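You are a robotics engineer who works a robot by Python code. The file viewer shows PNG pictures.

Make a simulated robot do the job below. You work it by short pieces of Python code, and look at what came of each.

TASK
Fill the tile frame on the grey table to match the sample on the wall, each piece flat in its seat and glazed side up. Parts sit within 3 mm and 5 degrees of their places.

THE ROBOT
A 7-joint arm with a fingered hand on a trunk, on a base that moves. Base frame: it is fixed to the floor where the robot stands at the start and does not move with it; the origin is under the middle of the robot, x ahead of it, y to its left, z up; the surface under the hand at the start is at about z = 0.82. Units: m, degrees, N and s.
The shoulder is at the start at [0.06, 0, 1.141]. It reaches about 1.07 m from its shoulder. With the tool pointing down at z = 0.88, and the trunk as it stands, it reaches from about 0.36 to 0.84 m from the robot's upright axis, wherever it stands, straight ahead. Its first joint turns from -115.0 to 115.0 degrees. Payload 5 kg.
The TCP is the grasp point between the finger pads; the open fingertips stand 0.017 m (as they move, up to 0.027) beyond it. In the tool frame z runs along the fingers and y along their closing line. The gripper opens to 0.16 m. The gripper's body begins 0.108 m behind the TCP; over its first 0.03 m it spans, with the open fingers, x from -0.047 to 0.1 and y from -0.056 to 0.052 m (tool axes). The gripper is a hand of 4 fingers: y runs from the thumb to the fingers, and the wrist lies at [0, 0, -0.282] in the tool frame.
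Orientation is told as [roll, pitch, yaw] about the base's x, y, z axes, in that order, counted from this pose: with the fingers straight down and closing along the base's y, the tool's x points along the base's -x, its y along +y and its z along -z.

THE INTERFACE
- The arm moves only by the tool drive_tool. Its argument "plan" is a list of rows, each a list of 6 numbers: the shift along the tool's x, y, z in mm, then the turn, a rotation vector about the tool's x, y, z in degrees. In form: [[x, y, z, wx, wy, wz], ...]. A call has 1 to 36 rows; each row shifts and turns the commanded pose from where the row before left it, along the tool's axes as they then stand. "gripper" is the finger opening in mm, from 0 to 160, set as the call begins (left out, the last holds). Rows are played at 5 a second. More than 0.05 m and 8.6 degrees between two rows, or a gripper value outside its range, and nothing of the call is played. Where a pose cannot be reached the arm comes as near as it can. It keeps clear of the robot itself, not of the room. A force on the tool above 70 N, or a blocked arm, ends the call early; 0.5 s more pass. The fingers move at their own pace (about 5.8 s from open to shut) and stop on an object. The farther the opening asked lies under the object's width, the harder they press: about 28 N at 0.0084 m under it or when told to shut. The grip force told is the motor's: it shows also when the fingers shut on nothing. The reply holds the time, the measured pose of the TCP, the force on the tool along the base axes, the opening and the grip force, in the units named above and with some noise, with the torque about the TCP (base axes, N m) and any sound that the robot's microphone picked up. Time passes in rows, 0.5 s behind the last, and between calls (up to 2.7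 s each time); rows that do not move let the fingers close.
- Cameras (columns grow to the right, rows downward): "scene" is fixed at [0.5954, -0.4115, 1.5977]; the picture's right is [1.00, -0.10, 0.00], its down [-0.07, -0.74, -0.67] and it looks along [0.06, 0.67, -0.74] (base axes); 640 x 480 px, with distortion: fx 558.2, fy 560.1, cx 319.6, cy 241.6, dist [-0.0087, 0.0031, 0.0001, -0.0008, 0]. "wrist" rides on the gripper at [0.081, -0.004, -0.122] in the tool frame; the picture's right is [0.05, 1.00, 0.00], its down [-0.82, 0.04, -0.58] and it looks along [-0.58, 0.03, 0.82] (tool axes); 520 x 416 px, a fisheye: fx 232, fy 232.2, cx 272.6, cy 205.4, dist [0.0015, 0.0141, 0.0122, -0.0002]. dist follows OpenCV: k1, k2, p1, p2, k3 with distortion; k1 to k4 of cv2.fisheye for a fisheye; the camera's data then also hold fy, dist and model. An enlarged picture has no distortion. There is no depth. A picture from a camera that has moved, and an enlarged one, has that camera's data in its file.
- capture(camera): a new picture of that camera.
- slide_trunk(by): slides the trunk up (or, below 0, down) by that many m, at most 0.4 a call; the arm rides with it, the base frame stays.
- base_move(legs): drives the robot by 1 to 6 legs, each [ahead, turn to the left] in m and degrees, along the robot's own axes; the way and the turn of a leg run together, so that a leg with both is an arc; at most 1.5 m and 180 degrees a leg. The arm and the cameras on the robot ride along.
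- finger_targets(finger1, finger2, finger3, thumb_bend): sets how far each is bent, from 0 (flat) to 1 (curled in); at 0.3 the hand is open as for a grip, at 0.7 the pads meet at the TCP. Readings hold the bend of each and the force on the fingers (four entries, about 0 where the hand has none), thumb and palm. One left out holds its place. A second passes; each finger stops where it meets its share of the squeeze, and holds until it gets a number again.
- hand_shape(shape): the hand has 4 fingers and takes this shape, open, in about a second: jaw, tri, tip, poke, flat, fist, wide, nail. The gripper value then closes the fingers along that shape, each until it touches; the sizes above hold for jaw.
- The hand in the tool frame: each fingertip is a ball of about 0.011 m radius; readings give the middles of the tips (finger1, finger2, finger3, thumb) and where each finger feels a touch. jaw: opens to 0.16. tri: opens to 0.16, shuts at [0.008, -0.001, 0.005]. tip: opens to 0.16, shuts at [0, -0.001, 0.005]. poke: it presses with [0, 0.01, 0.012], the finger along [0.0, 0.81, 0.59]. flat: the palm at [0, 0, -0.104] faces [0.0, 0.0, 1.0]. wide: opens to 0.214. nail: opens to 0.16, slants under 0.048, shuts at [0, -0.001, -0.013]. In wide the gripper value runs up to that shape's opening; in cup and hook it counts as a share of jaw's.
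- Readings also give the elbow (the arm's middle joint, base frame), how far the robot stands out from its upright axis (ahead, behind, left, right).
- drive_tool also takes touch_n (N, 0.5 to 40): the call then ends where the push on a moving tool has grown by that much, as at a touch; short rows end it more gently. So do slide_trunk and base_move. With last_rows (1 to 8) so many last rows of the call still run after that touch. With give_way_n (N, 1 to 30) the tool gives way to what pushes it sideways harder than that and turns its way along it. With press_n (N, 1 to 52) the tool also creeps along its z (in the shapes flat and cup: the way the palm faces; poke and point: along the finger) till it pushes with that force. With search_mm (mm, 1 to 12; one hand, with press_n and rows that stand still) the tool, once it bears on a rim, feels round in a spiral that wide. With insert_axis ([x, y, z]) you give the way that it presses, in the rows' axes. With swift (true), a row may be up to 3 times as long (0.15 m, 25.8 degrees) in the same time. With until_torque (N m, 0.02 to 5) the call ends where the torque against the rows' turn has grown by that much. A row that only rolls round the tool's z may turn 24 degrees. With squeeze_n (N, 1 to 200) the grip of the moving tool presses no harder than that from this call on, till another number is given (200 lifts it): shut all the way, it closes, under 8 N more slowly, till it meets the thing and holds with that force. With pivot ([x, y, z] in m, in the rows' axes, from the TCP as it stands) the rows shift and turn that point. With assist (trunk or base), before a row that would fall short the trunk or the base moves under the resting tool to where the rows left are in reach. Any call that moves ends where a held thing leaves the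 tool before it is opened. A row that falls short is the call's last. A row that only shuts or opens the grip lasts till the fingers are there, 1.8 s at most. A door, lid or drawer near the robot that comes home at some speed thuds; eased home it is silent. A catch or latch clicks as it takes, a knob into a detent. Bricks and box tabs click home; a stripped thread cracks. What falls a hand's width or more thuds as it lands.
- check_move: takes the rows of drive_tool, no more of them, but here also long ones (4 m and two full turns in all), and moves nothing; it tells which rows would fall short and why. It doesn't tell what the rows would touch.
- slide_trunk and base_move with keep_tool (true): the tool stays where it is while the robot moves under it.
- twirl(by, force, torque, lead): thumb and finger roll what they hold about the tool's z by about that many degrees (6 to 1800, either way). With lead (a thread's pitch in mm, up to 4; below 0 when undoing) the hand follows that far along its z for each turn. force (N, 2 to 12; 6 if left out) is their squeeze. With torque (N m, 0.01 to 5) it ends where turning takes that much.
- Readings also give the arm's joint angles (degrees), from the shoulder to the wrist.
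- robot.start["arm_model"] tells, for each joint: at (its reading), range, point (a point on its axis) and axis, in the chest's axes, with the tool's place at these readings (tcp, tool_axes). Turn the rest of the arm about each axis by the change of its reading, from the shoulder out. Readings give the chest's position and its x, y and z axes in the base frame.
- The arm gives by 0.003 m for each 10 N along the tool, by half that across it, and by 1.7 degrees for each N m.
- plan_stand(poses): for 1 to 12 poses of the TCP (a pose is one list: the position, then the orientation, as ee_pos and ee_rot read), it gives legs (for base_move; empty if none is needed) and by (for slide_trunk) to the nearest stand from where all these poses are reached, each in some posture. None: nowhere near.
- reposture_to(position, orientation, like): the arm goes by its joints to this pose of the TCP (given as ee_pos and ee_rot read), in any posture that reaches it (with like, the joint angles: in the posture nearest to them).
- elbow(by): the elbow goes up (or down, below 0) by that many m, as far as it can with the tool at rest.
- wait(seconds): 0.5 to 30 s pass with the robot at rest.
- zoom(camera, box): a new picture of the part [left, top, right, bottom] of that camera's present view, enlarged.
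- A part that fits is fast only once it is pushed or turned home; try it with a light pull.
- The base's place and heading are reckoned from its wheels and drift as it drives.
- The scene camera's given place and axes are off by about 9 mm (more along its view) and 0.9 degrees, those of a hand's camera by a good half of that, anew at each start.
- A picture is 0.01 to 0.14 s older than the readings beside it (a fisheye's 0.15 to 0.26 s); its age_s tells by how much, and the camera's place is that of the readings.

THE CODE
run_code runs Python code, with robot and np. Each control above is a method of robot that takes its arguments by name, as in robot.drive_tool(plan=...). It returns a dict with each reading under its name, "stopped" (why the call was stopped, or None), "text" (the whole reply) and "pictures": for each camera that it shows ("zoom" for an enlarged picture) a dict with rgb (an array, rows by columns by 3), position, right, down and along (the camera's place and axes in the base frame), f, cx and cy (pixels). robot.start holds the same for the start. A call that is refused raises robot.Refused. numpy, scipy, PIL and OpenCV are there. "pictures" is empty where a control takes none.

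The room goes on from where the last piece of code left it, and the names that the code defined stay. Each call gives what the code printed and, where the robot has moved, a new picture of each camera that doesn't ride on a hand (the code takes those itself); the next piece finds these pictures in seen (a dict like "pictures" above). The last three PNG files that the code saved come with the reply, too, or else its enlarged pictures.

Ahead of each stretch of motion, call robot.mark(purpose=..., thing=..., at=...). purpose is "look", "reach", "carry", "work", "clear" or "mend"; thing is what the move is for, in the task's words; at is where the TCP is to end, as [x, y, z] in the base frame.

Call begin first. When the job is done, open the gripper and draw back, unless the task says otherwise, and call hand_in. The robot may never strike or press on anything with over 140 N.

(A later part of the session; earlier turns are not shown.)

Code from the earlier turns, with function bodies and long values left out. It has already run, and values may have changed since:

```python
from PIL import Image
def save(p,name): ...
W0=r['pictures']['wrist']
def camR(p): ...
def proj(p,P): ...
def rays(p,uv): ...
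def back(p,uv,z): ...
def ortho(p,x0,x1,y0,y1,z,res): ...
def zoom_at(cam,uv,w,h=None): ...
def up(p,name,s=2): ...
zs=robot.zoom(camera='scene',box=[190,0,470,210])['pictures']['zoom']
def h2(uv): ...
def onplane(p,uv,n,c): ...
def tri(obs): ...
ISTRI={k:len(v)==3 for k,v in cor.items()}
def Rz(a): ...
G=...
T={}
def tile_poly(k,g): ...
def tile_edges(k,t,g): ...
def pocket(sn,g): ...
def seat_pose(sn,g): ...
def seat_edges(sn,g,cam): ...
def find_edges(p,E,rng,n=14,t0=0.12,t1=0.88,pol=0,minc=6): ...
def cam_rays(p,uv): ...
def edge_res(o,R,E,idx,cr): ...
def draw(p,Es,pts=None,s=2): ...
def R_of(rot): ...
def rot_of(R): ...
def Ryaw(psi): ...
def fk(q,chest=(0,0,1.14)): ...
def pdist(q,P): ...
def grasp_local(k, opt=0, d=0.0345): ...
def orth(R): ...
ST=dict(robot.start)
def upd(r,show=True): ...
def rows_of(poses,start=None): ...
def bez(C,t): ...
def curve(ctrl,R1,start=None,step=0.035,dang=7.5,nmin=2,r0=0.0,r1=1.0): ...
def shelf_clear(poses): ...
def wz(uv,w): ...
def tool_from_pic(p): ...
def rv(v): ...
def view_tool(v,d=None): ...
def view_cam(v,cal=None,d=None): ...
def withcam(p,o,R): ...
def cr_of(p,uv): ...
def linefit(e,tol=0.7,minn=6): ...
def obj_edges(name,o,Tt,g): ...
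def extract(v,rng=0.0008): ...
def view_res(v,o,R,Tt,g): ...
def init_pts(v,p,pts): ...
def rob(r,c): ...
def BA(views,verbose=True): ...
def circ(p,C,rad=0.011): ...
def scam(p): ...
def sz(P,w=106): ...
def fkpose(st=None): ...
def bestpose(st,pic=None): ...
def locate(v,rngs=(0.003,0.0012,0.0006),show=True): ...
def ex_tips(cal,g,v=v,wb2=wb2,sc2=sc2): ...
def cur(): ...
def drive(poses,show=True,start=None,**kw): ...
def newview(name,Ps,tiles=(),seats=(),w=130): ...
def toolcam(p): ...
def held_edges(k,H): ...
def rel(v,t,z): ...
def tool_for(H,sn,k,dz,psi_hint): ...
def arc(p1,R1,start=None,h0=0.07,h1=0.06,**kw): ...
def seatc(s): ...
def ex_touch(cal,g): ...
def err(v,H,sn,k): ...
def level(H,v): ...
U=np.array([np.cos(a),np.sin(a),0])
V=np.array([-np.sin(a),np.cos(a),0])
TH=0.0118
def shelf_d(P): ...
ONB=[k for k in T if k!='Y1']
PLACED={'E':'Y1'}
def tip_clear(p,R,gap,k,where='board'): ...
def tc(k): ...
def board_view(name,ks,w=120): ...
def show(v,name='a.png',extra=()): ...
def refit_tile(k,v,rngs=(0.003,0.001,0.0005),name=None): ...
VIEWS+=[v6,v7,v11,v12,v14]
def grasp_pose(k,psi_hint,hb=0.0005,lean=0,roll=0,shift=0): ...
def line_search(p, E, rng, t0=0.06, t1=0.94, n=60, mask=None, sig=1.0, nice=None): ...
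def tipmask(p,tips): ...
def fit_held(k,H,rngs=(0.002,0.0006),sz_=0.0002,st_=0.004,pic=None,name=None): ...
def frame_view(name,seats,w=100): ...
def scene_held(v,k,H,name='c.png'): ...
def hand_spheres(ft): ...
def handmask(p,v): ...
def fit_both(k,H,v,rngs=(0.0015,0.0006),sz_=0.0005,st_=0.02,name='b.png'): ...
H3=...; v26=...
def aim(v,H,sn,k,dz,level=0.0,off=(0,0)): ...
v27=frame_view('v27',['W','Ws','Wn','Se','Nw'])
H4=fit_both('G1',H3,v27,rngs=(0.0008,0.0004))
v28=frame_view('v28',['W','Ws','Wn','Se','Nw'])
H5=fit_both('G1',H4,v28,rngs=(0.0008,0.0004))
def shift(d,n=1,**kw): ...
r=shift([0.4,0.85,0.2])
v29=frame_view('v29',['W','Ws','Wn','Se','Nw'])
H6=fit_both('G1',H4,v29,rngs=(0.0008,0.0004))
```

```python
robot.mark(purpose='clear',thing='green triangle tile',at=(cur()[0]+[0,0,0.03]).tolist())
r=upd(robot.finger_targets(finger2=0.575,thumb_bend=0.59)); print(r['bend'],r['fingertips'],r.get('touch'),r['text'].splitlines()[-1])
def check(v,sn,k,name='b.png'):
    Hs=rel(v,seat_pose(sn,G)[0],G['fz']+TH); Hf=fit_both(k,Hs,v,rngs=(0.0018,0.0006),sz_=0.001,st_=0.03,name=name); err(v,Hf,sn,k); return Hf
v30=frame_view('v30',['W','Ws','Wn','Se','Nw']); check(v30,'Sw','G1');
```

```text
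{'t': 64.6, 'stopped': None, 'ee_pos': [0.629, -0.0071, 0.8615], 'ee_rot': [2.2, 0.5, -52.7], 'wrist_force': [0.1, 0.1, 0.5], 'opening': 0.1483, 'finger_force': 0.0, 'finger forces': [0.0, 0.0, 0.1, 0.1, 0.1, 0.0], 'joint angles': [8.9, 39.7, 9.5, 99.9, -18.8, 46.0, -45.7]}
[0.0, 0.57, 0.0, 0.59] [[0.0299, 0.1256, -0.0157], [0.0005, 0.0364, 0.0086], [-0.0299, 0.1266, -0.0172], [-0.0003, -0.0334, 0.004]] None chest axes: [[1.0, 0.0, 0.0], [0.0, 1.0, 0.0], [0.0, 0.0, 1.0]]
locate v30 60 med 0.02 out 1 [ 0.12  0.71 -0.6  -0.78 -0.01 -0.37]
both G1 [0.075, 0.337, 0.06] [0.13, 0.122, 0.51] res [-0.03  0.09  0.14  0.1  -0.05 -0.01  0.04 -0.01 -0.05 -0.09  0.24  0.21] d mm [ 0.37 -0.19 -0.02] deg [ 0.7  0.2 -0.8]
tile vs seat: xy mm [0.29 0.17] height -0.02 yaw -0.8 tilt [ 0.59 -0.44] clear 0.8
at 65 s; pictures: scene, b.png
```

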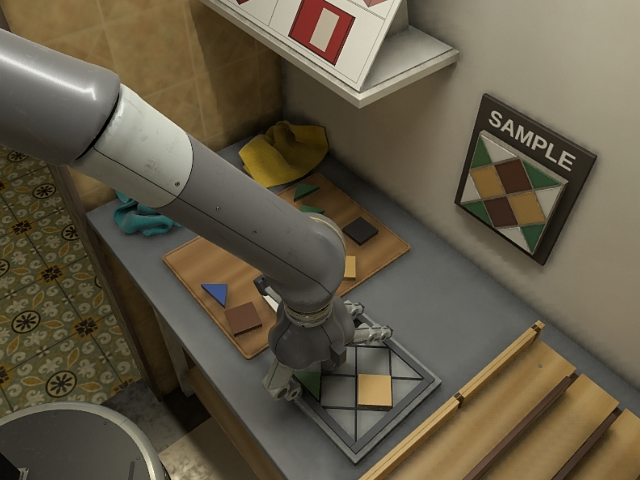

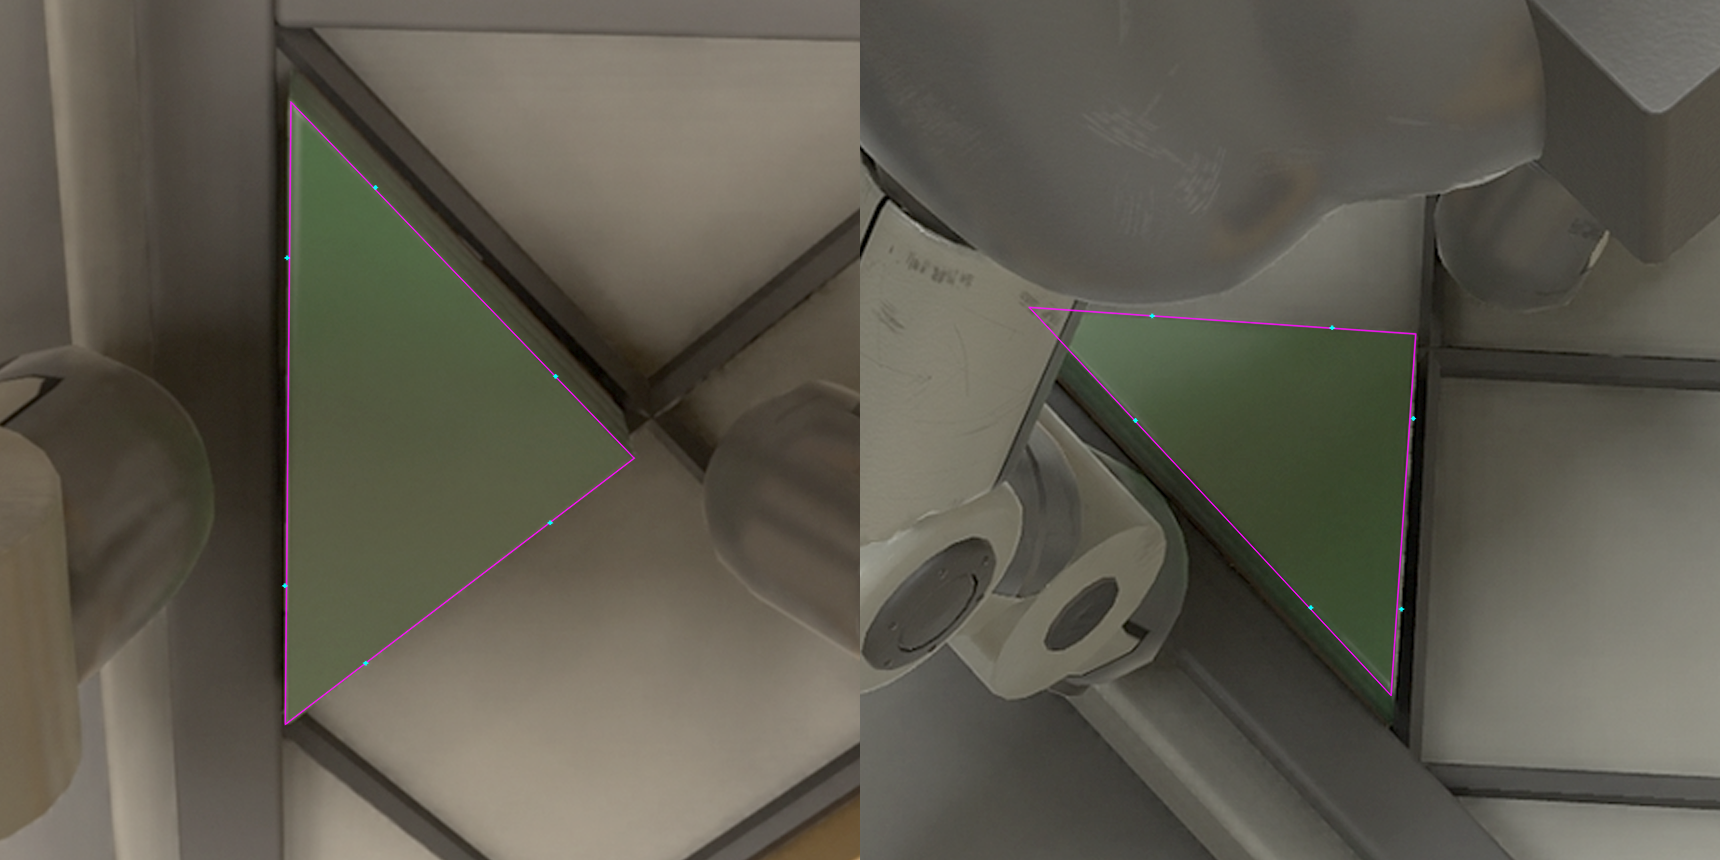

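```python
PLACED['Sw']='G1'
zsc=scam(zs); w1=withcam(VIEWS[1]['full'],*view_cam(VIEWS[1])); w0=withcam(W0,*view_cam(VIEWS[0]))
print(tri([(zsc,h2([321,864])),(w1,h2([794,245])),(w0,h2([578,392]))])); print(tri([(zsc,h2([222,697])),(w1,h2([912,143])),(w0,h2([673,374]))])); print(tri([(zsc,h2([615,580])),(w1,h2([997,372])),(w0,h2([678,518]))]))
zb2=scam(robot.zoom(camera='scene',box=[215,110,405,252])['pictures']['zoom'])
Es=[tile_edges(k,T[k],G) for k in ONB]
for k,ps_,ln in(('G3',22,15),('G2',-148,-20)):
    pg,Rg,gap=grasp_pose(k,ps_,lean=-ln); print(k,(pg+Rg@[0,0,-0.282])@U,shelf_clear([(pg,Rg)]),tip_clear(pg,Rg,0.037,k))
    for x in(0.03,-0.03): c=pg+Rg@[x,0.126,-0.016]; print(c); Es.append(circ(zb2,c))
Image.fromarray(draw(zb2,Es)).save('a.png')
def arm_clear(poses):
    out=[]
    for p,R in poses:
        Wc=p+R@[0,0,-0.282]; d=-np.array([Wc[0]-0.06,Wc[1],0]); d/=np.linalg.norm(d); e=d*np.cos(0.86)+[0,0,np.sin(0.86)]
        out.append(min([shelf_d(Wc)-0.051]+[shelf_d(Wc+e*t)-0.046 for t in np.linspace(0,0.15,16)]))
    return np.round(np.array(out)*1000).astype(int)
pg,Rg,gap=grasp_pose('W1',-64,hb=0); ph,Rh,_=grasp_pose('W1',-64,hb=0.02,roll=-6); print(arm_clear([(pg,Rg),(ph,Rh)]),tip_clear(pg,Rg,0.046,'W1'))
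```

```text
(array([0.5543, 0.4481, 0.8226]), [0.001, 0.0011, 0.0016])
(array([0.5114, 0.5394, 0.8487]), [0.0003, 0.0013, 0.001])
(array([0.6995, 0.5828, 0.874 ]), [0.0019, 0.0006, 0.0019])
G3 0.6676998662157119 0.06832217412301936 {'f2': (0.9, 'G2'), 'th': (33.7, 'W2'), 'f1': (55.3, 'G2'), 'f3': (38.5, 'G2'), 'f1s': (39.6, 'G2'), 'f3s': (15.9, 'G2')}
[0.5664 0.4705 0.8518]
[0.6199 0.4926 0.8673]
G2 0.675081240357639 0.07169744523702773 {'f2': (18.2, 'G3'), 'th': (64.5, 'G3'), 'f1': (20.5, 'K'), 'f3': (24.8, 'K'), 'f1s': (25.8, 'G3'), 'f3s': (13.6, 'G3')}
[0.7258 0.3356 0.8693]
[0.6779 0.3059 0.8487]
[13 26] {'f2': (19.0, 'G3'), 'th': (45.1, 'G4'), 'f1': (6.9, 'G2'), 'f3': (8.1, 'G3'), 'f1s': (-7.2, 'G2'), 'f3s': (-7.2, 'G3')}
at 65 s; pictures: a.png
```

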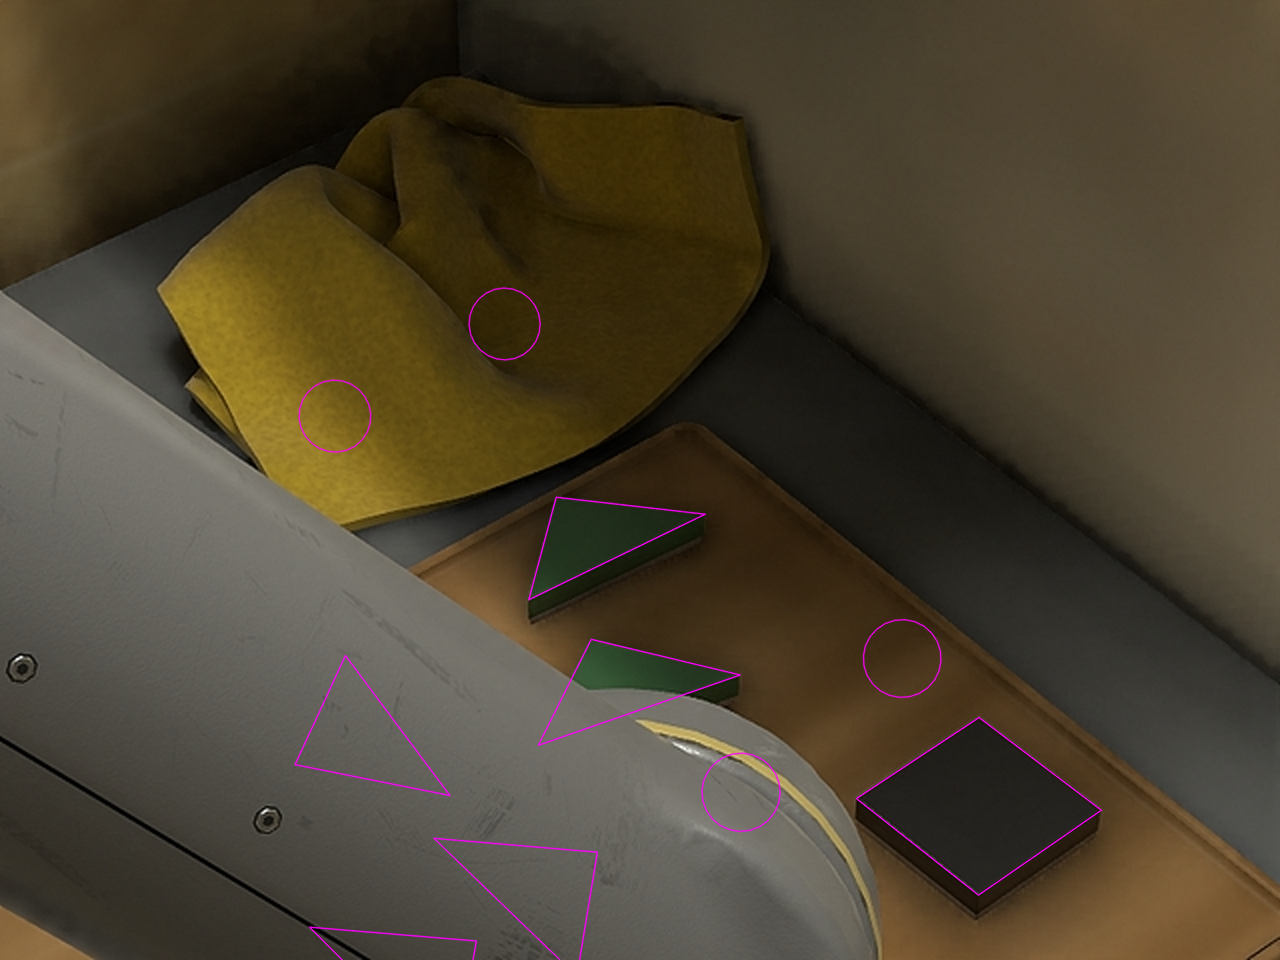

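```python
st=view_tool(v30); p0=st[0]
ps=curve([p0+[0,0,0.045],p0+[0,0,0.045],ph-U*0.07-V*0.06+[0,0,0.03],ph-U*0.02+[0,0,0.012],ph],Rh,st,r0=0.05,r1=0.85)
ps+=[grasp_pose('W1',-64,hb=h,roll=ro)[:2] for h,ro in((0.014,-4.5),(0.008,-2.5),(0.004,-0.8),(0.0025,0))]
print(len(ps),arm_clear(ps)); print(np.array([p for p,_ in ps])[[1,3,6,9,12]]); print(robot.check_move(plan=rows_of(ps,st))['text'])
robot.mark(purpose='reach',thing='white triangle tile',at=pg.tolist())
r=drive(ps,start=st,squeeze_n=11); print(r['bend'],r['fingertips'],r.get('touch'),r['elbow'])
v31=board_view('v31',['W1','G4','B2','Y2']); show(v31); p,R=view_tool(v31); print('off tool mm',(p-pg)@Rg*1000,rot_of(R)-rot_of(Rg))
```

```text
19 [193 185 170 152 135 120 109  99  88  77  66  55  44  34  26  22  17  13  11]
[[0.6262 0.0029 0.8879]
 [0.6124 0.0486 0.8966]
 [0.5874 0.1413 0.8946]
 [0.5662 0.2393 0.886 ]
 [0.5585 0.3165 0.8739]]
every row is in reach
fingertips at the last pose, as now bent (base frame): [[0.667, 0.426, 0.864], [0.6, 0.36, 0.841], [0.695, 0.372, 0.866], [0.537, 0.329, 0.845]]
{'t': 68.8, 'stopped': None, 'ee_pos': [0.5678, 0.3441, 0.8487], 'ee_rot': [0.1, 0.3, -64.3], 'wrist_force': [0.6, -0.9, 0.3], 'opening': 0.1488, 'finger_force': 0.1, 'finger forces': [0.0, 0.0, 0.1, 0.1, 0.0, 0.0], 'joint angles': [-29.5, 46.4, 6.4, 88.7, -20.0, 52.5, -1.3]}
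[0.0, 0.57, 0.0, 0.59] [[0.0299, 0.1256, -0.0157], [0.0001, 0.0359, 0.0056], [-0.0299, 0.1266, -0.0172], [-0.0003, -0.0334, 0.004]] None [0.3257, 0.1538, 1.3802]
locate v31 26 med 0.057 out 0 [-0.38  0.79 -0.01 -1.98 -0.14 -0.79]
off tool mm [ 0.6953  0.8519 -4.8187] [ 0.1113  0.2215 -0.3797]
at 69 s; pictures: scene, a.png
```

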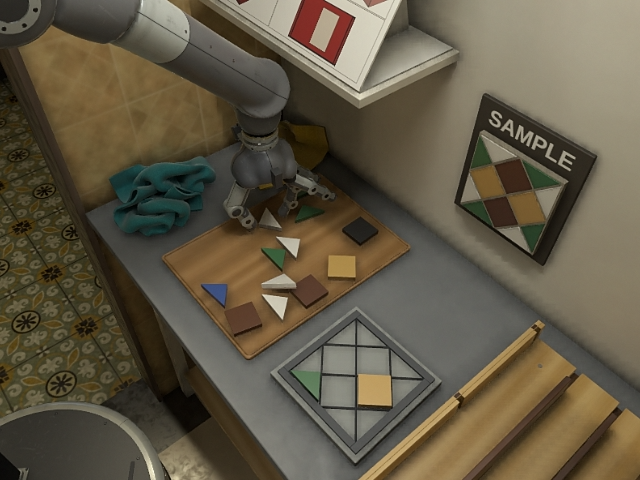

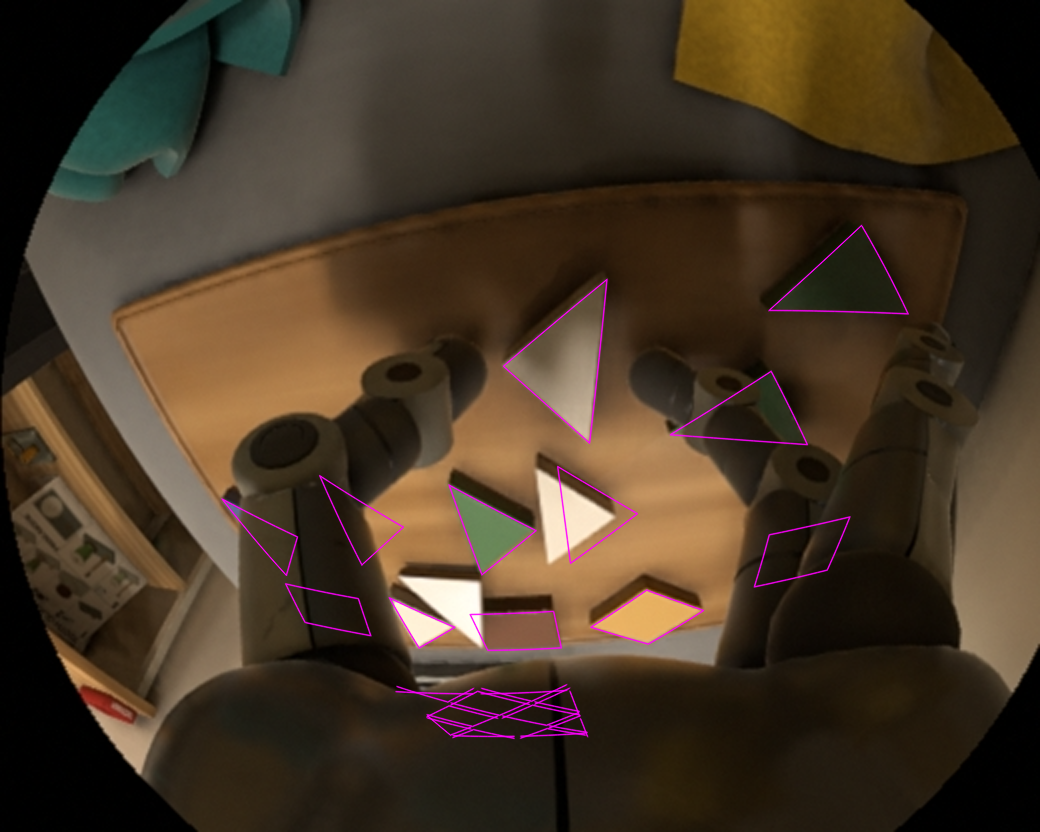

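```python
def step(d,n=1,**kw): return upd(robot.drive_tool(plan=[[*map(float,np.array(d)/n),0,0,0]]*n,**kw))
def pinch(b=0.7):
    r=upd(robot.finger_targets(finger2=b,thumb_bend=b)); print(r['bend'],r['fingertips'],r.get('touch'),r.get('mean force')); return r
def grip_report(k,v,name='a.png'):
    H,_=fit_held(k,rel(v,T[k],G['zt']),name=name,rngs=(0.003,0.001,0.0005)); ft=np.array(ST['fingertips']); print('tips in tile axes mm',np.round((ft[[1,3]]-H[0])@H[1]*1000,1).tolist()); return H
r=step([-0.7,-1.5,4.3],2); print(r['fingertips'],r.get('touch'))
v32=board_view('v32',['W1','G4','B2','Y2']); p,R=view_tool(v32); off=(p-pg)@Rg*1000; print('off tool mm',off)
if abs(off[0])<0.8 and off[2]>-1.0:
    pinch(); v33=board_view('v33',['G2','G4','B2','Y2']); print((view_tool(v33)[0]-pg)@Rg*1000); H=grip_report('W1',v33)
```

```text
{'t': 69.6, 'stopped': None, 'ee_pos': [0.5672, 0.3421, 0.8454], 'ee_rot': [0.2, 0.3, -64.3], 'wrist_force': [-0.2, 0.4, 0.7], 'opening': 0.1488, 'finger_force': 0.4, 'finger forces': [0.1, 0.0, 0.0, 0.0, 0.2, 0.0], 'joint angles': [-29.4, 46.5, 6.4, 89.3, -19.9, 51.7, -1.1]}
[[0.0299, 0.1256, -0.0157], [0.0001, 0.0359, 0.0056], [-0.0299, 0.1266, -0.0172], [-0.0003, -0.0334, 0.004]] None
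locate v32 26 med 0.065 out 0 [ 0.37  1.53 -0.24 -0.7   0.04 -1.23]
off tool mm [-0.2001 -0.68   -0.6001]
{'t': 70.9, 'stopped': None, 'ee_pos': [0.5653, 0.3416, 0.8476], 'ee_rot': [-0.2, 0.3, -64.4], 'wrist_force': [-1.5, -1.4, 6.5], 'opening': 0.143, 'finger_force': 3.4, 'finger forces': [0.0, 0.4, 0.0, 0.0, 6.9, 0.0], 'joint angles': [-29.4, 46.4, 6.4, 88.9, -20.0, 52.7, -1.4]}
[0.0, 0.61, 0.0, 0.66] [[0.0299, 0.1256, -0.0157], [-0.0003, 0.0275, 0.0098], [-0.0299, 0.1266, -0.0172], [-0.0001, -0.0281, 0.0074]] [None, [0.0001, 0.0171, 0.0107], None, [-0.0024, -0.0317, 0.022]] [-1.03, -0.6, 3.61]
locate v33 26 med 0.06 out 0 [-0.26  0.5  -0.68 -1.59  1.74 -0.85]
[-0.6997 -2.1628 -3.2924]
held W1 step [0.169, 0.22, 0.105] res [ 0.05  0.02 -0.    0.09  0.09 -0.02] d mm [ 0.68 -0.14  0.14] deg [ 0.1  -0.04 -0.35]
tips in tile axes mm [[-23.2, 1.2, 0.1], [32.4, 0.9, 2.7]]
at 71 s; pictures: scene, a.png
```

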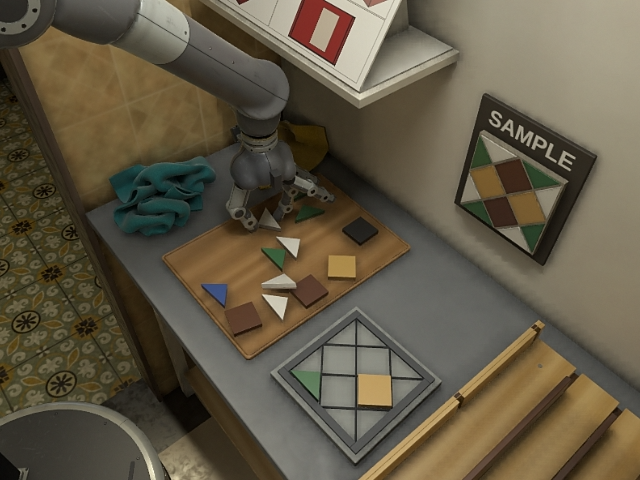

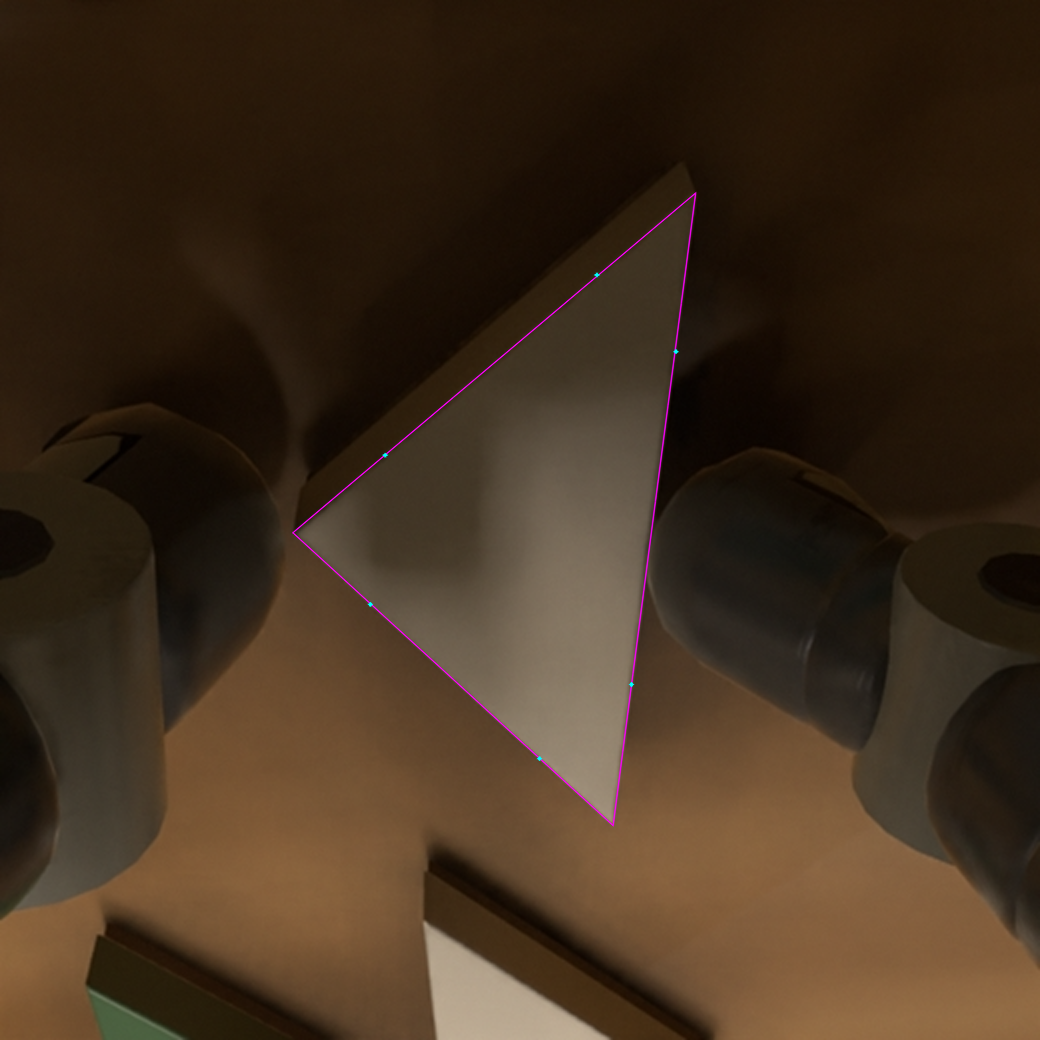

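```python
pinch(0.646); v33=board_view('v33',['G2','G4','B2','Y2']); print((view_tool(v33)[0]-pg)@Rg*1000); H=grip_report('W1',v33)
```

```text
{'t': 72.3, 'stopped': None, 'ee_pos': [0.5658, 0.3425, 0.848], 'ee_rot': [-0.1, 0.3, -64.3], 'wrist_force': [0.0, -0.4, 6.0], 'opening': 0.1475, 'finger_force': 4.1, 'finger forces': [0.1, 0.0, 0.1, 0.1, 7.5, 0.0], 'joint angles': [-29.4, 46.4, 6.4, 89.0, -20.0, 52.5, -1.3]}
[0.0, 0.64, 0.0, 0.64] [[0.0299, 0.1256, -0.0157], [0.0003, 0.0229, 0.007], [-0.0299, 0.1266, -0.0172], [-0.0009, -0.0321, 0.0076]] [None, None, None, [-0.0032, -0.0378, 0.0227]] [0.36, 0.13, 4.92]
locate v33 26 med 0.054 out 0 [ 1.17  1.03 -0.58  0.09 -0.89 -0.39]
[-0.8316 -0.3812 -3.0787]
held W1 step [0.184, 0.214, 0.108] res [ 0.05  0.03  0.01  0.09  0.1  -0.02] d mm [ 3.56 -0.29  0.16] deg [ 0.13 -0.04 -1.18]
tips in tile axes mm [[-23.3, 0.5, 2.8], [31.7, 2.4, 2.2]]
at 72 s; pictures: scene, a.png
```

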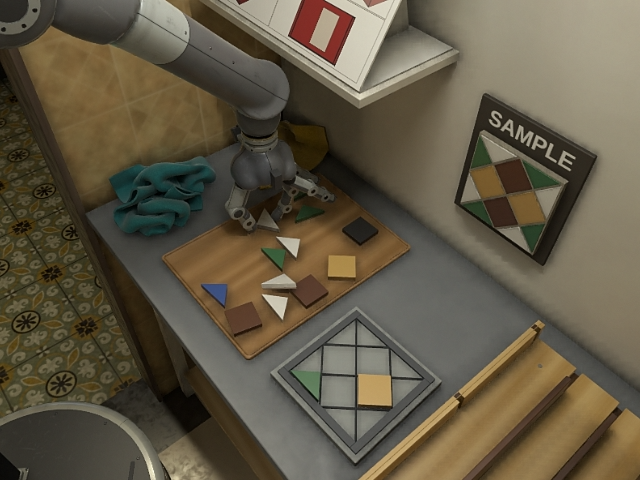

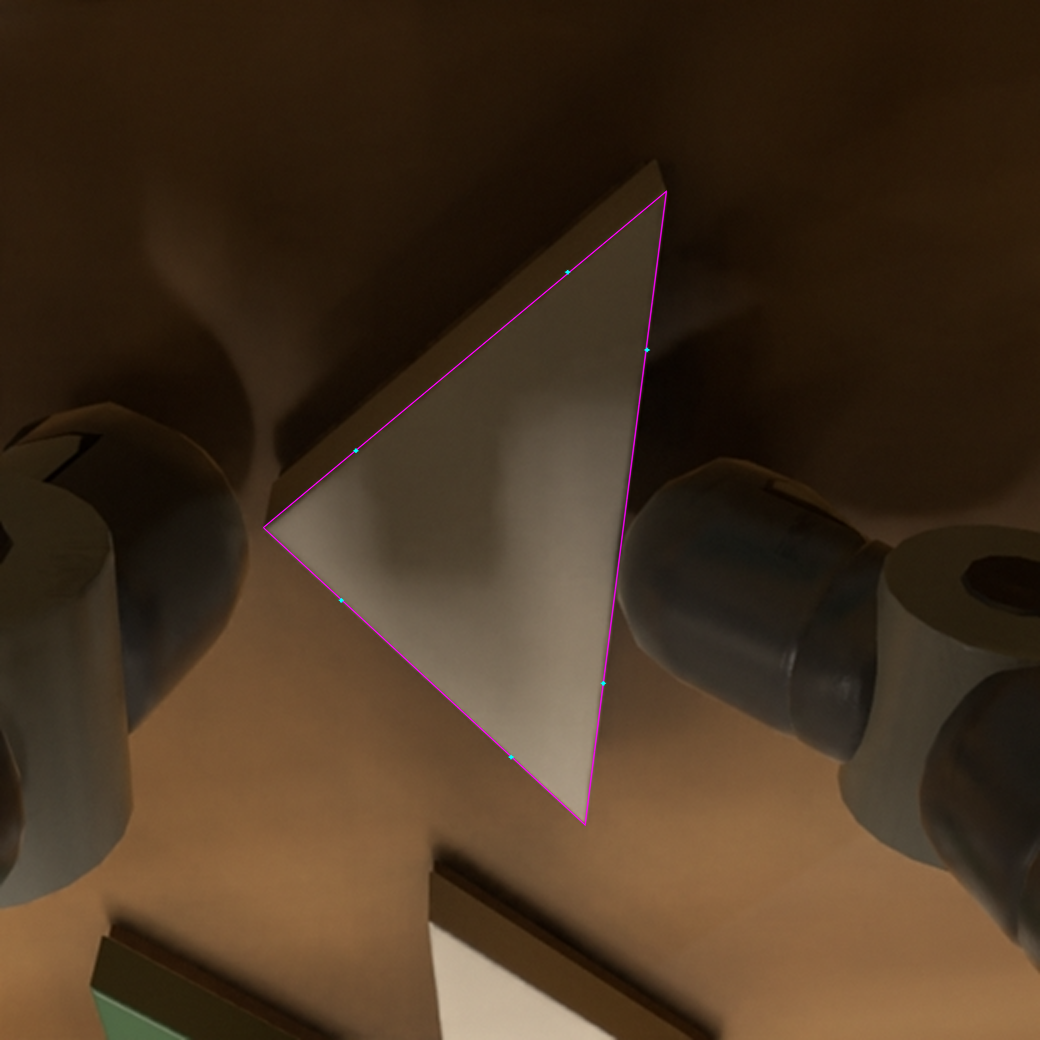

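```python
robot.mark(purpose='mend',thing='white triangle tile',at=pg.tolist())
refit_tile('W1',v33)
r=upd(robot.finger_targets(finger2=0.618,thumb_bend=0.598)); print(r['bend'],r['fingertips'],r.get('touch'))
v34=board_view('v34',['G2','G4','B2','Y2']); refit_tile('W1',v34); pg,Rg,gap=grasp_pose('W1',-64,hb=0); print((view_tool(v34)[0]-pg)@Rg*1000,rot_of(view_tool(v34)[1])-rot_of(Rg)); H=grip_report('W1',v34)
```

```text
held W1 step [0.183, 0.213, 0.109] res [ 0.05  0.04  0.01  0.11  0.11 -0.02] d mm [ 3.57 -0.24  0.05] deg [ 0.04 -0.01 -1.19]
{'t': 73.6, 'stopped': None, 'ee_pos': [0.5674, 0.3438, 0.8469], 'ee_rot': [-0.3, 0.3, -64.4], 'wrist_force': [0.8, 1.3, 2.9], 'opening': 0.1634, 'finger_force': 1.9, 'finger forces': [0.0, 0.0, 0.0, 0.0, 3.3, 0.1], 'joint angles': [-29.4, 46.7, 6.4, 88.5, -20.1, 52.9, -1.5]}
[0.0, 0.61, 0.0, 0.56] [[0.0299, 0.1256, -0.0157], [-0.0001, 0.0282, 0.007], [-0.0299, 0.1266, -0.0172], [-0.0006, -0.0493, 0.0075]] [None, None, None, [-0.0039, -0.0564, 0.0213]]
locate v34 26 med 0.059 out 0 [ 0.19  0.41 -0.87 -1.06  0.98 -1.36]
held W1 step [0.195, 0.164, 0.112] res [ 0.05  0.03  0.01  0.09  0.1  -0.02] d mm [1.   0.05 0.04] deg [ 0.04 -0.01 -0.01]
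[-0.892  4.818 -2.123] [-0.3486  0.2345  0.74  ]
held W1 step [0.173, 0.144, 0.122] res [0.48 0.38 0.57 0.54 0.41 0.4 ] d mm [ 0.82 -2.93  1.73] deg [ 1.24  0.1  -0.22]
tips in tile axes mm [[-31.0, 3.4, -0.1], [46.5, 5.2, 0.0]]
at 74 s; pictures: scene, a.png
```

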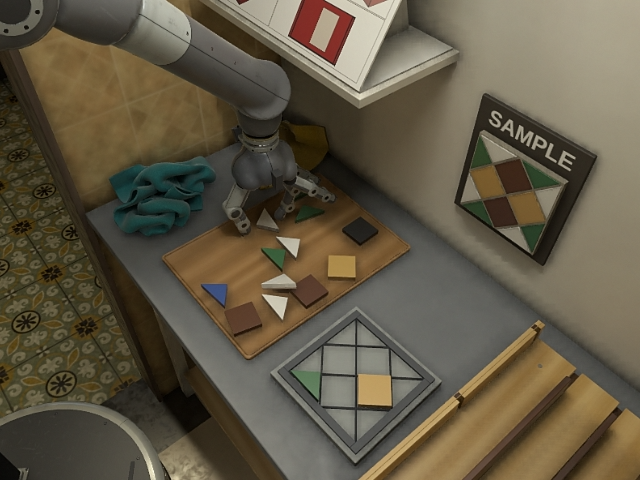

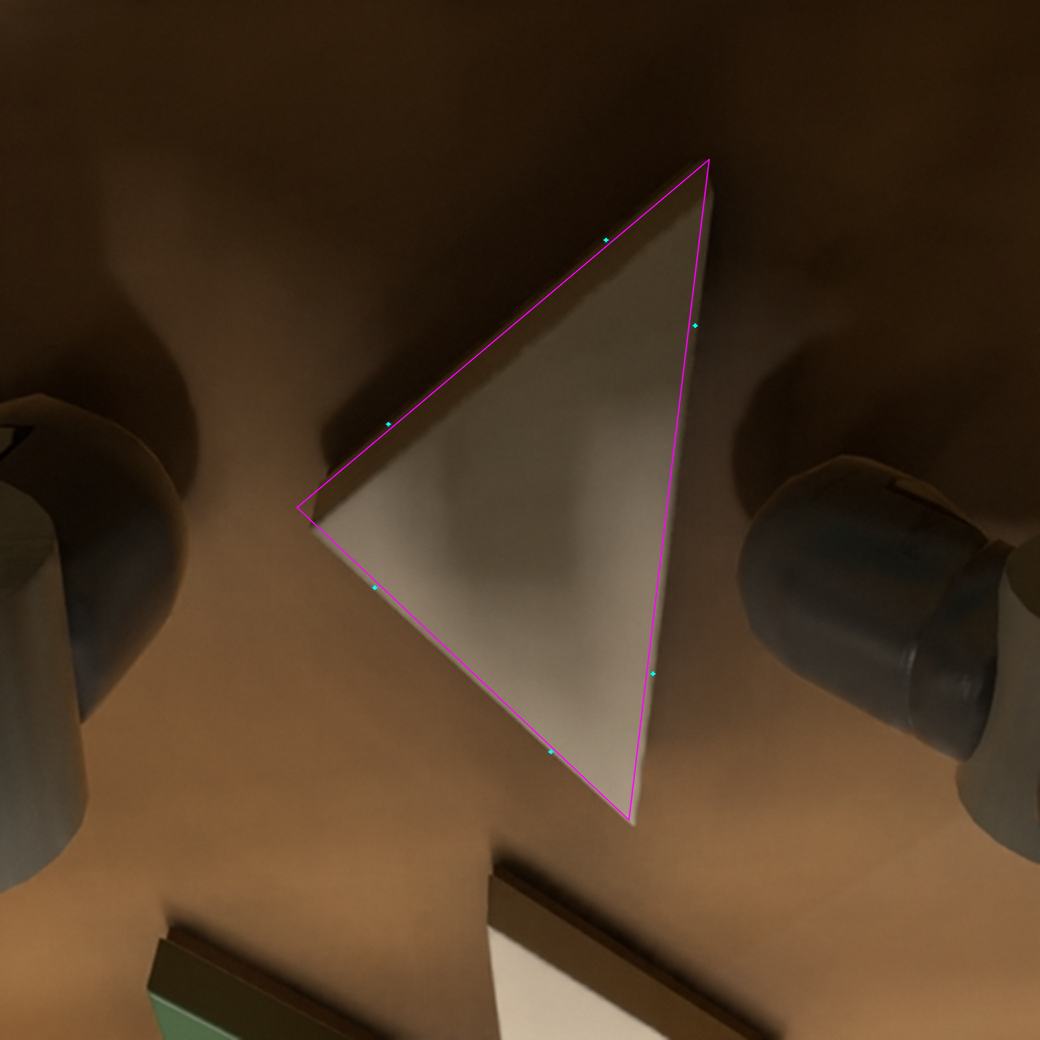

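```python
st=view_tool(v34); ph,Rh,_=grasp_pose('W1',-64,hb=0.021,roll=-6)
ps=[(st[0]+[0,0,0.003],st[1])]+[grasp_pose('W1',-64,hb=h,roll=ro,shift=s_)[:2] for h,ro,s_ in((0.010,-2.5,0.005),(0.02,-5.5,0.003),(0.032,-6,-0.012),(0.036,-6,-0.022))]; print(arm_clear(ps))
r=drive(ps,start=st)
r=upd(robot.hand_shape(shape='tip'))
ps=curve([ph+[0,0,0.012]-U*0.01,ph+[0,0,0.004]-U*0.003],Rh,nmin=20); print(arm_clear(ps))
r=drive(ps,gripper=38,squeeze_n=200); print(r['bend'],r['fingertips'])
v35=board_view('v35',['G2','G4','B2','Y2']); refit_tile('W1',v35,rngs=(0.0015,0.0006),name='a.png'); pg,Rg,gap=grasp_pose('W1',-64,hb=0)
```

```text
[ 8 15 25 38 47]
{'t': 75.0, 'stopped': None, 'ee_pos': [0.5404, 0.3309, 0.8796], 'ee_rot': [6.5, -0.1, -64.7], 'wrist_force': [-0.4, 0.3, 0.3], 'opening': 0.1498, 'finger_force': 0.1, 'finger forces': [0.0, 0.1, 0.0, 0.0, 0.0, 0.1], 'joint angles': [-30.7, 37.0, 5.6, 101.7, -18.3, 41.1, 5.1]}
{'t': 75.9, 'stopped': None, 'ee_pos': [0.5408, 0.331, 0.8792], 'ee_rot': [6.2, 0.0, -64.8], 'wrist_force': [0.3, -0.1, 0.9], 'opening': 0.16, 'finger_force': 0.1, 'finger forces': [0.0, 0.1, 0.0, 0.0, 0.0, 0.0], 'joint angles': [-30.7, 37.1, 5.6, 101.5, -18.3, 41.4, 5.0]}
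[50 49 48 47 46 45 44 42 41 39 38 37 36 35 34 33 33 32 32 31]
{'t': 82.5, 'stopped': None, 'ee_pos': [0.5606, 0.3407, 0.8694], 'ee_rot': [6.2, 0.1, -65.2], 'wrist_force': [0.0, -1.0, 0.0], 'opening': 0.0377, 'finger_force': 0.0, 'finger forces': [0.1, 0.0, 0.0, 0.1, 0.0, 0.1], 'joint angles': [-30.7, 40.2, 5.3, 97.3, -18.6, 42.7, 4.7]}
[0.02, 0.61, 0.02, 0.6] [[0.0297, 0.1227, -0.0121], [0.0001, 0.0282, 0.0058], [-0.0297, 0.1241, -0.0149], [-0.0001, -0.0312, 0.0042]]
locate v35 26 med 0.05 out 2 [ 0.07  1.16  0.07 -0.84  0.41  1.36]
held W1 step [0.216, 0.206, 0.181] res [ 0.01  0.01 -0.03  0.05  0.07 -0.05] d mm [-0.04  0.1   0.01] deg [ 0.01 -0.01  0.05]
at 83 s; pictures: scene, a.png
```

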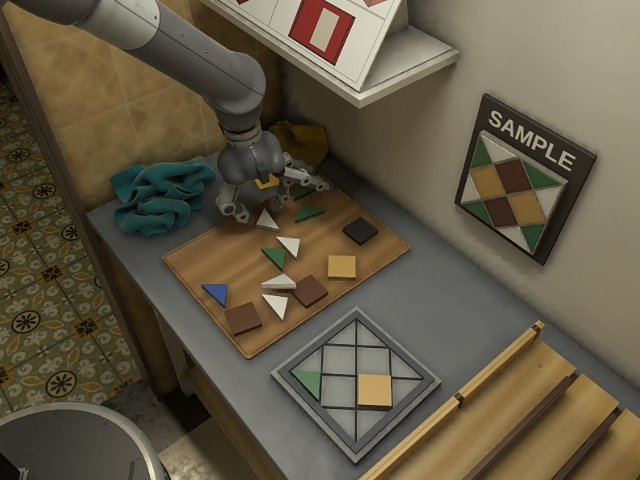

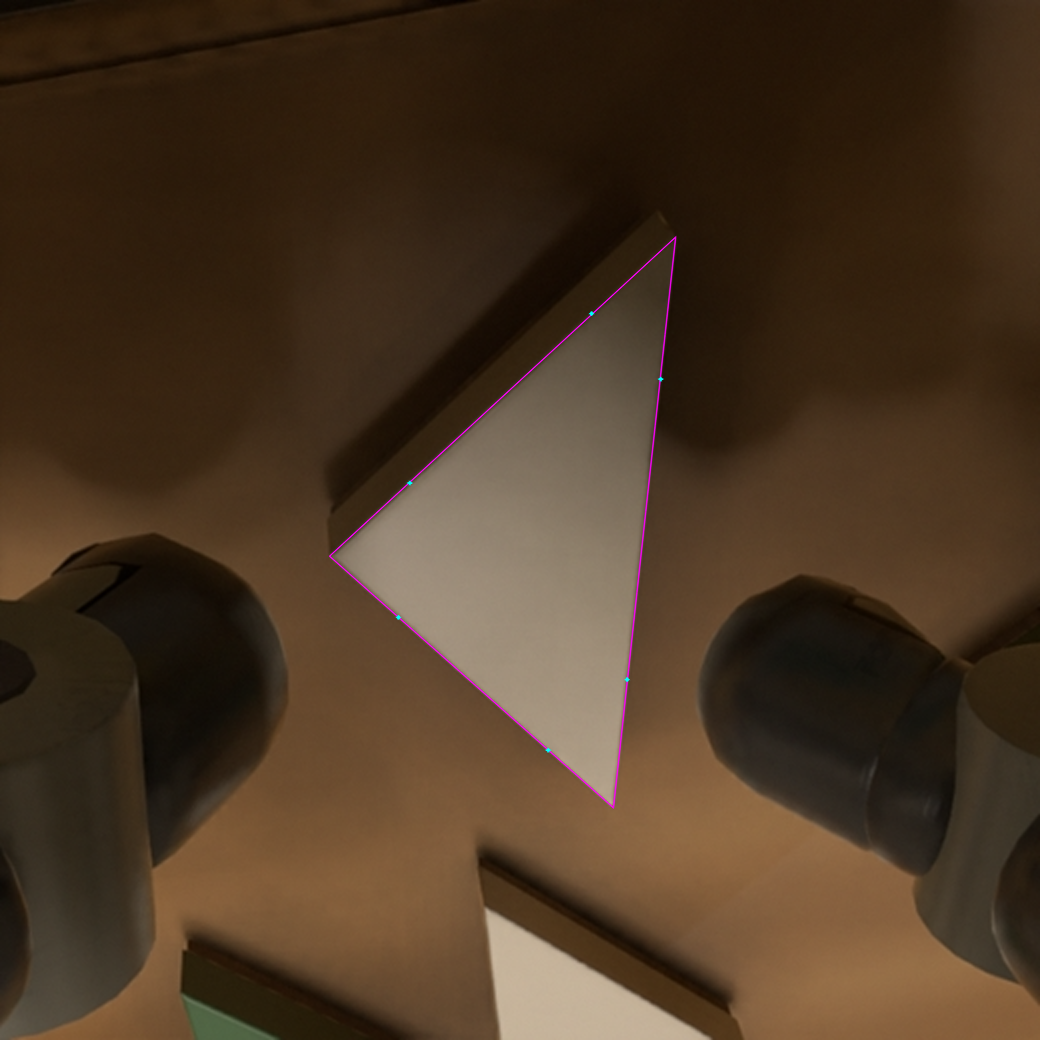

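```python
robot.mark(purpose='reach',thing='white triangle tile',at=pg.tolist())
ps=[grasp_pose('W1',-64,hb=h,roll=ro)[:2] for h,ro in((0.02,-5.5),(0.015,-4.5),(0.010,-3),(0.005,-1.5),(0.0025,-0.7),(0.0012,-0.7),(0.0003,-0.7),(-0.0005,-0.7),(-0.0013,-0.7),(-0.002,-0.7))]; print(arm_clear(ps))
r=drive(ps,start=view_tool(v35),touch_n=2); print(r['fingertips'],r.get('touch'))
v36=board_view('v36',['W1','G2','G4','B2','Y2'])
def grip_report(k,v,name='a.png',rngs=(0.0015,0.0005)):
    H,_=fit_held(k,rel(v,T[k],G['zt']),name=name,rngs=rngs); ft=np.array(ST['fingertips'])*[0,1,1]; print('tips in tile axes mm',np.round((ft[[1,3]]-H[0])@H[1]*1000,1).tolist()); return H
H=grip_report('W1',v36)
```

```text
[28 25 21 18 17 18 18 19 20 20]
{'t': 84.6, 'stopped': "stopped in row 8: the force on the tool changed by as much as was asked; the commanded pose now lies on the row's line, as far along as the tool got", 'ee_pos': [0.564, 0.3418, 0.8462], 'ee_rot': [0.8, 0.4, -65.2], 'wrist_force': [0.7, -0.4, 1.8], 'opening': 0.038, 'finger_force': 0.1, 'finger forces': [0.0, 0.0, 0.0, 0.0, 0.7, 0.0], 'joint angles': [-29.7, 45.8, 6.1, 90.5, -19.4, 50.3, 0.4]}
[[0.0297, 0.1227, -0.0121], [0.0001, 0.0282, 0.0058], [-0.0297, 0.1241, -0.0149], [-0.0001, -0.0312, 0.0042]] [None, None, None, [-0.0058, -0.0351, 0.0196]]
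locate v36 32 med 0.062 out 0 [-0.33  0.64 -0.88 -1.09  1.4   0.17]
held W1 step [0.174, 0.17, 0.099] res [ 0.04  0.03 -0.    0.09  0.1  -0.04] d mm [-0.   -0.15  0.14] deg [ 0.13 -0.04 -0.04]
tips in tile axes mm [[-26.4, 0.3, 2.2], [33.1, 0.3, 3.0]]
at 85 s; pictures: scene, a.png
```

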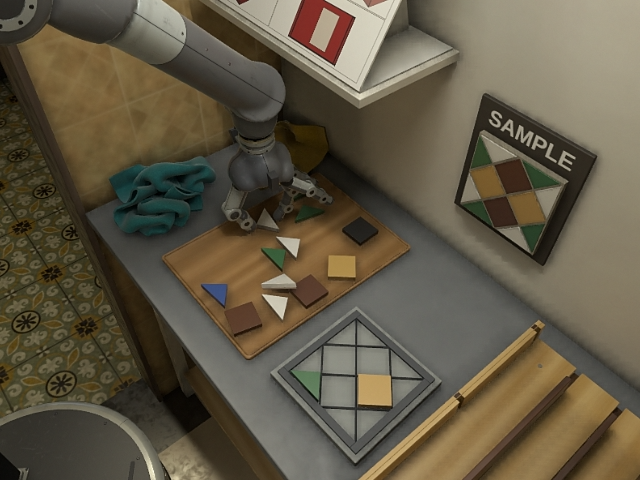

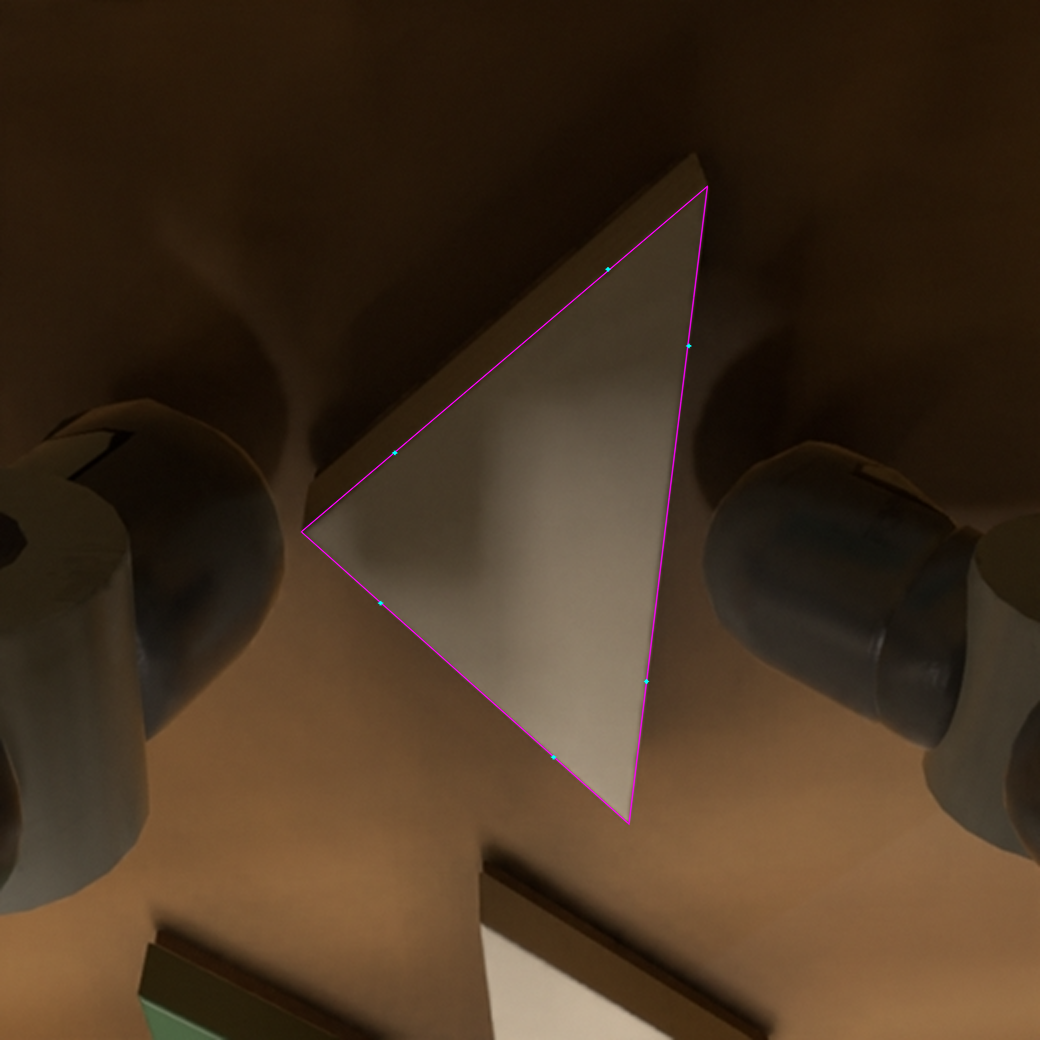

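```python
def close(sq=5):
    r=upd(robot.drive_tool(plan=[[0]*6],gripper=0,squeeze_n=sq)); print(r['bend'],r['fingertips'],r.get('touch'),r.get('mean force')); return r
close(); v37=board_view('v37',['G2','G4','B2','Y2']); H=grip_report('W1',v37)
p1,R1=tool_for(H,'Nw','W1',0.005,-52); robot.mark(purpose='carry',thing='white triangle tile',at=p1.tolist())
p,R=view_tool(v37); ps=[(p+[0,0,z]-U*u,R) for z,u in((0.003,0.0005),(0.009,0.004),(0.016,0.012),(0.021,0.022))]; print(arm_clear(ps))
r=drive(ps,start=(p,R)); print(r['bend'],r['fingertips'],r.get('touch'))
H2,_=fit_held('W1',H,name='b.png',rngs=(0.001,0.0005),sz_=0.0004,st_=0.01)
```

```text
{'t': 85.7, 'stopped': None, 'ee_pos': [0.5637, 0.3418, 0.8466], 'ee_rot': [0.8, 0.3, -65.1], 'wrist_force': [-1.3, -0.1, 1.5], 'opening': 0.028, 'finger_force': 5.0, 'finger forces': [0.0, 4.3, 0.0, 0.1, 5.6, 0.0], 'joint angles': [-29.7, 45.8, 6.1, 90.5, -19.5, 50.4, 0.3]}
[0.09, 0.63, 0.1, 0.63] [[0.0301, 0.1149, -0.0075], [-0.0006, 0.0236, 0.0057], [-0.0295, 0.1155, -0.0079], [0.0001, -0.0278, 0.0042]] [None, [-0.0002, 0.0164, 0.0064], None, [0.0002, -0.0205, 0.0105]] [-0.1, 0.1, 0.89]
locate v37 26 med 0.065 out 0 [-0.19  0.94 -0.85  0.26  1.1  -1.49]
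held W1 step [0.164, 0.244, 0.098] res [0.06 0.1  0.1  0.11 0.12 0.04] d mm [ 0.1  -0.13  0.32] deg [ 0.31  0.04 -0.38]
tips in tile axes mm [[-21.7, 0.1, 2.2], [29.7, 0.4, 3.1]]
[16 15 18 25]
{'t': 87.0, 'stopped': None, 'ee_pos': [0.545, 0.3286, 0.8652], 'ee_rot': [1.0, 0.4, -65.2], 'wrist_force': [-1.1, -0.4, -1.2], 'opening': 0.0287, 'finger_force': 5.2, 'finger forces': [0.1, 4.4, 0.0, 0.0, 4.2, 0.0], 'joint angles': [-29.3, 41.1, 6.4, 96.0, -18.9, 49.3, 0.7]}
[0.2, 0.63, 0.22, 0.62] [[0.0296, 0.1039, 0.0008], [-0.0006, 0.0236, 0.0057], [-0.0301, 0.0997, 0.0023], [0.0001, -0.0278, 0.0042]] [None, [-0.0008, 0.0164, 0.0081], None, [0.0009, -0.0176, 0.0066]]
held W1 step [0.144, 0.13, 0.069] res [ 0.01 -0.01 -0.08  0.07  0.11 -0.11] d mm [-0.52 -0.01  0.  ] deg [ 0.09 -0.6   0.14]
at 87 s; pictures: scene, a.png, b.png
```

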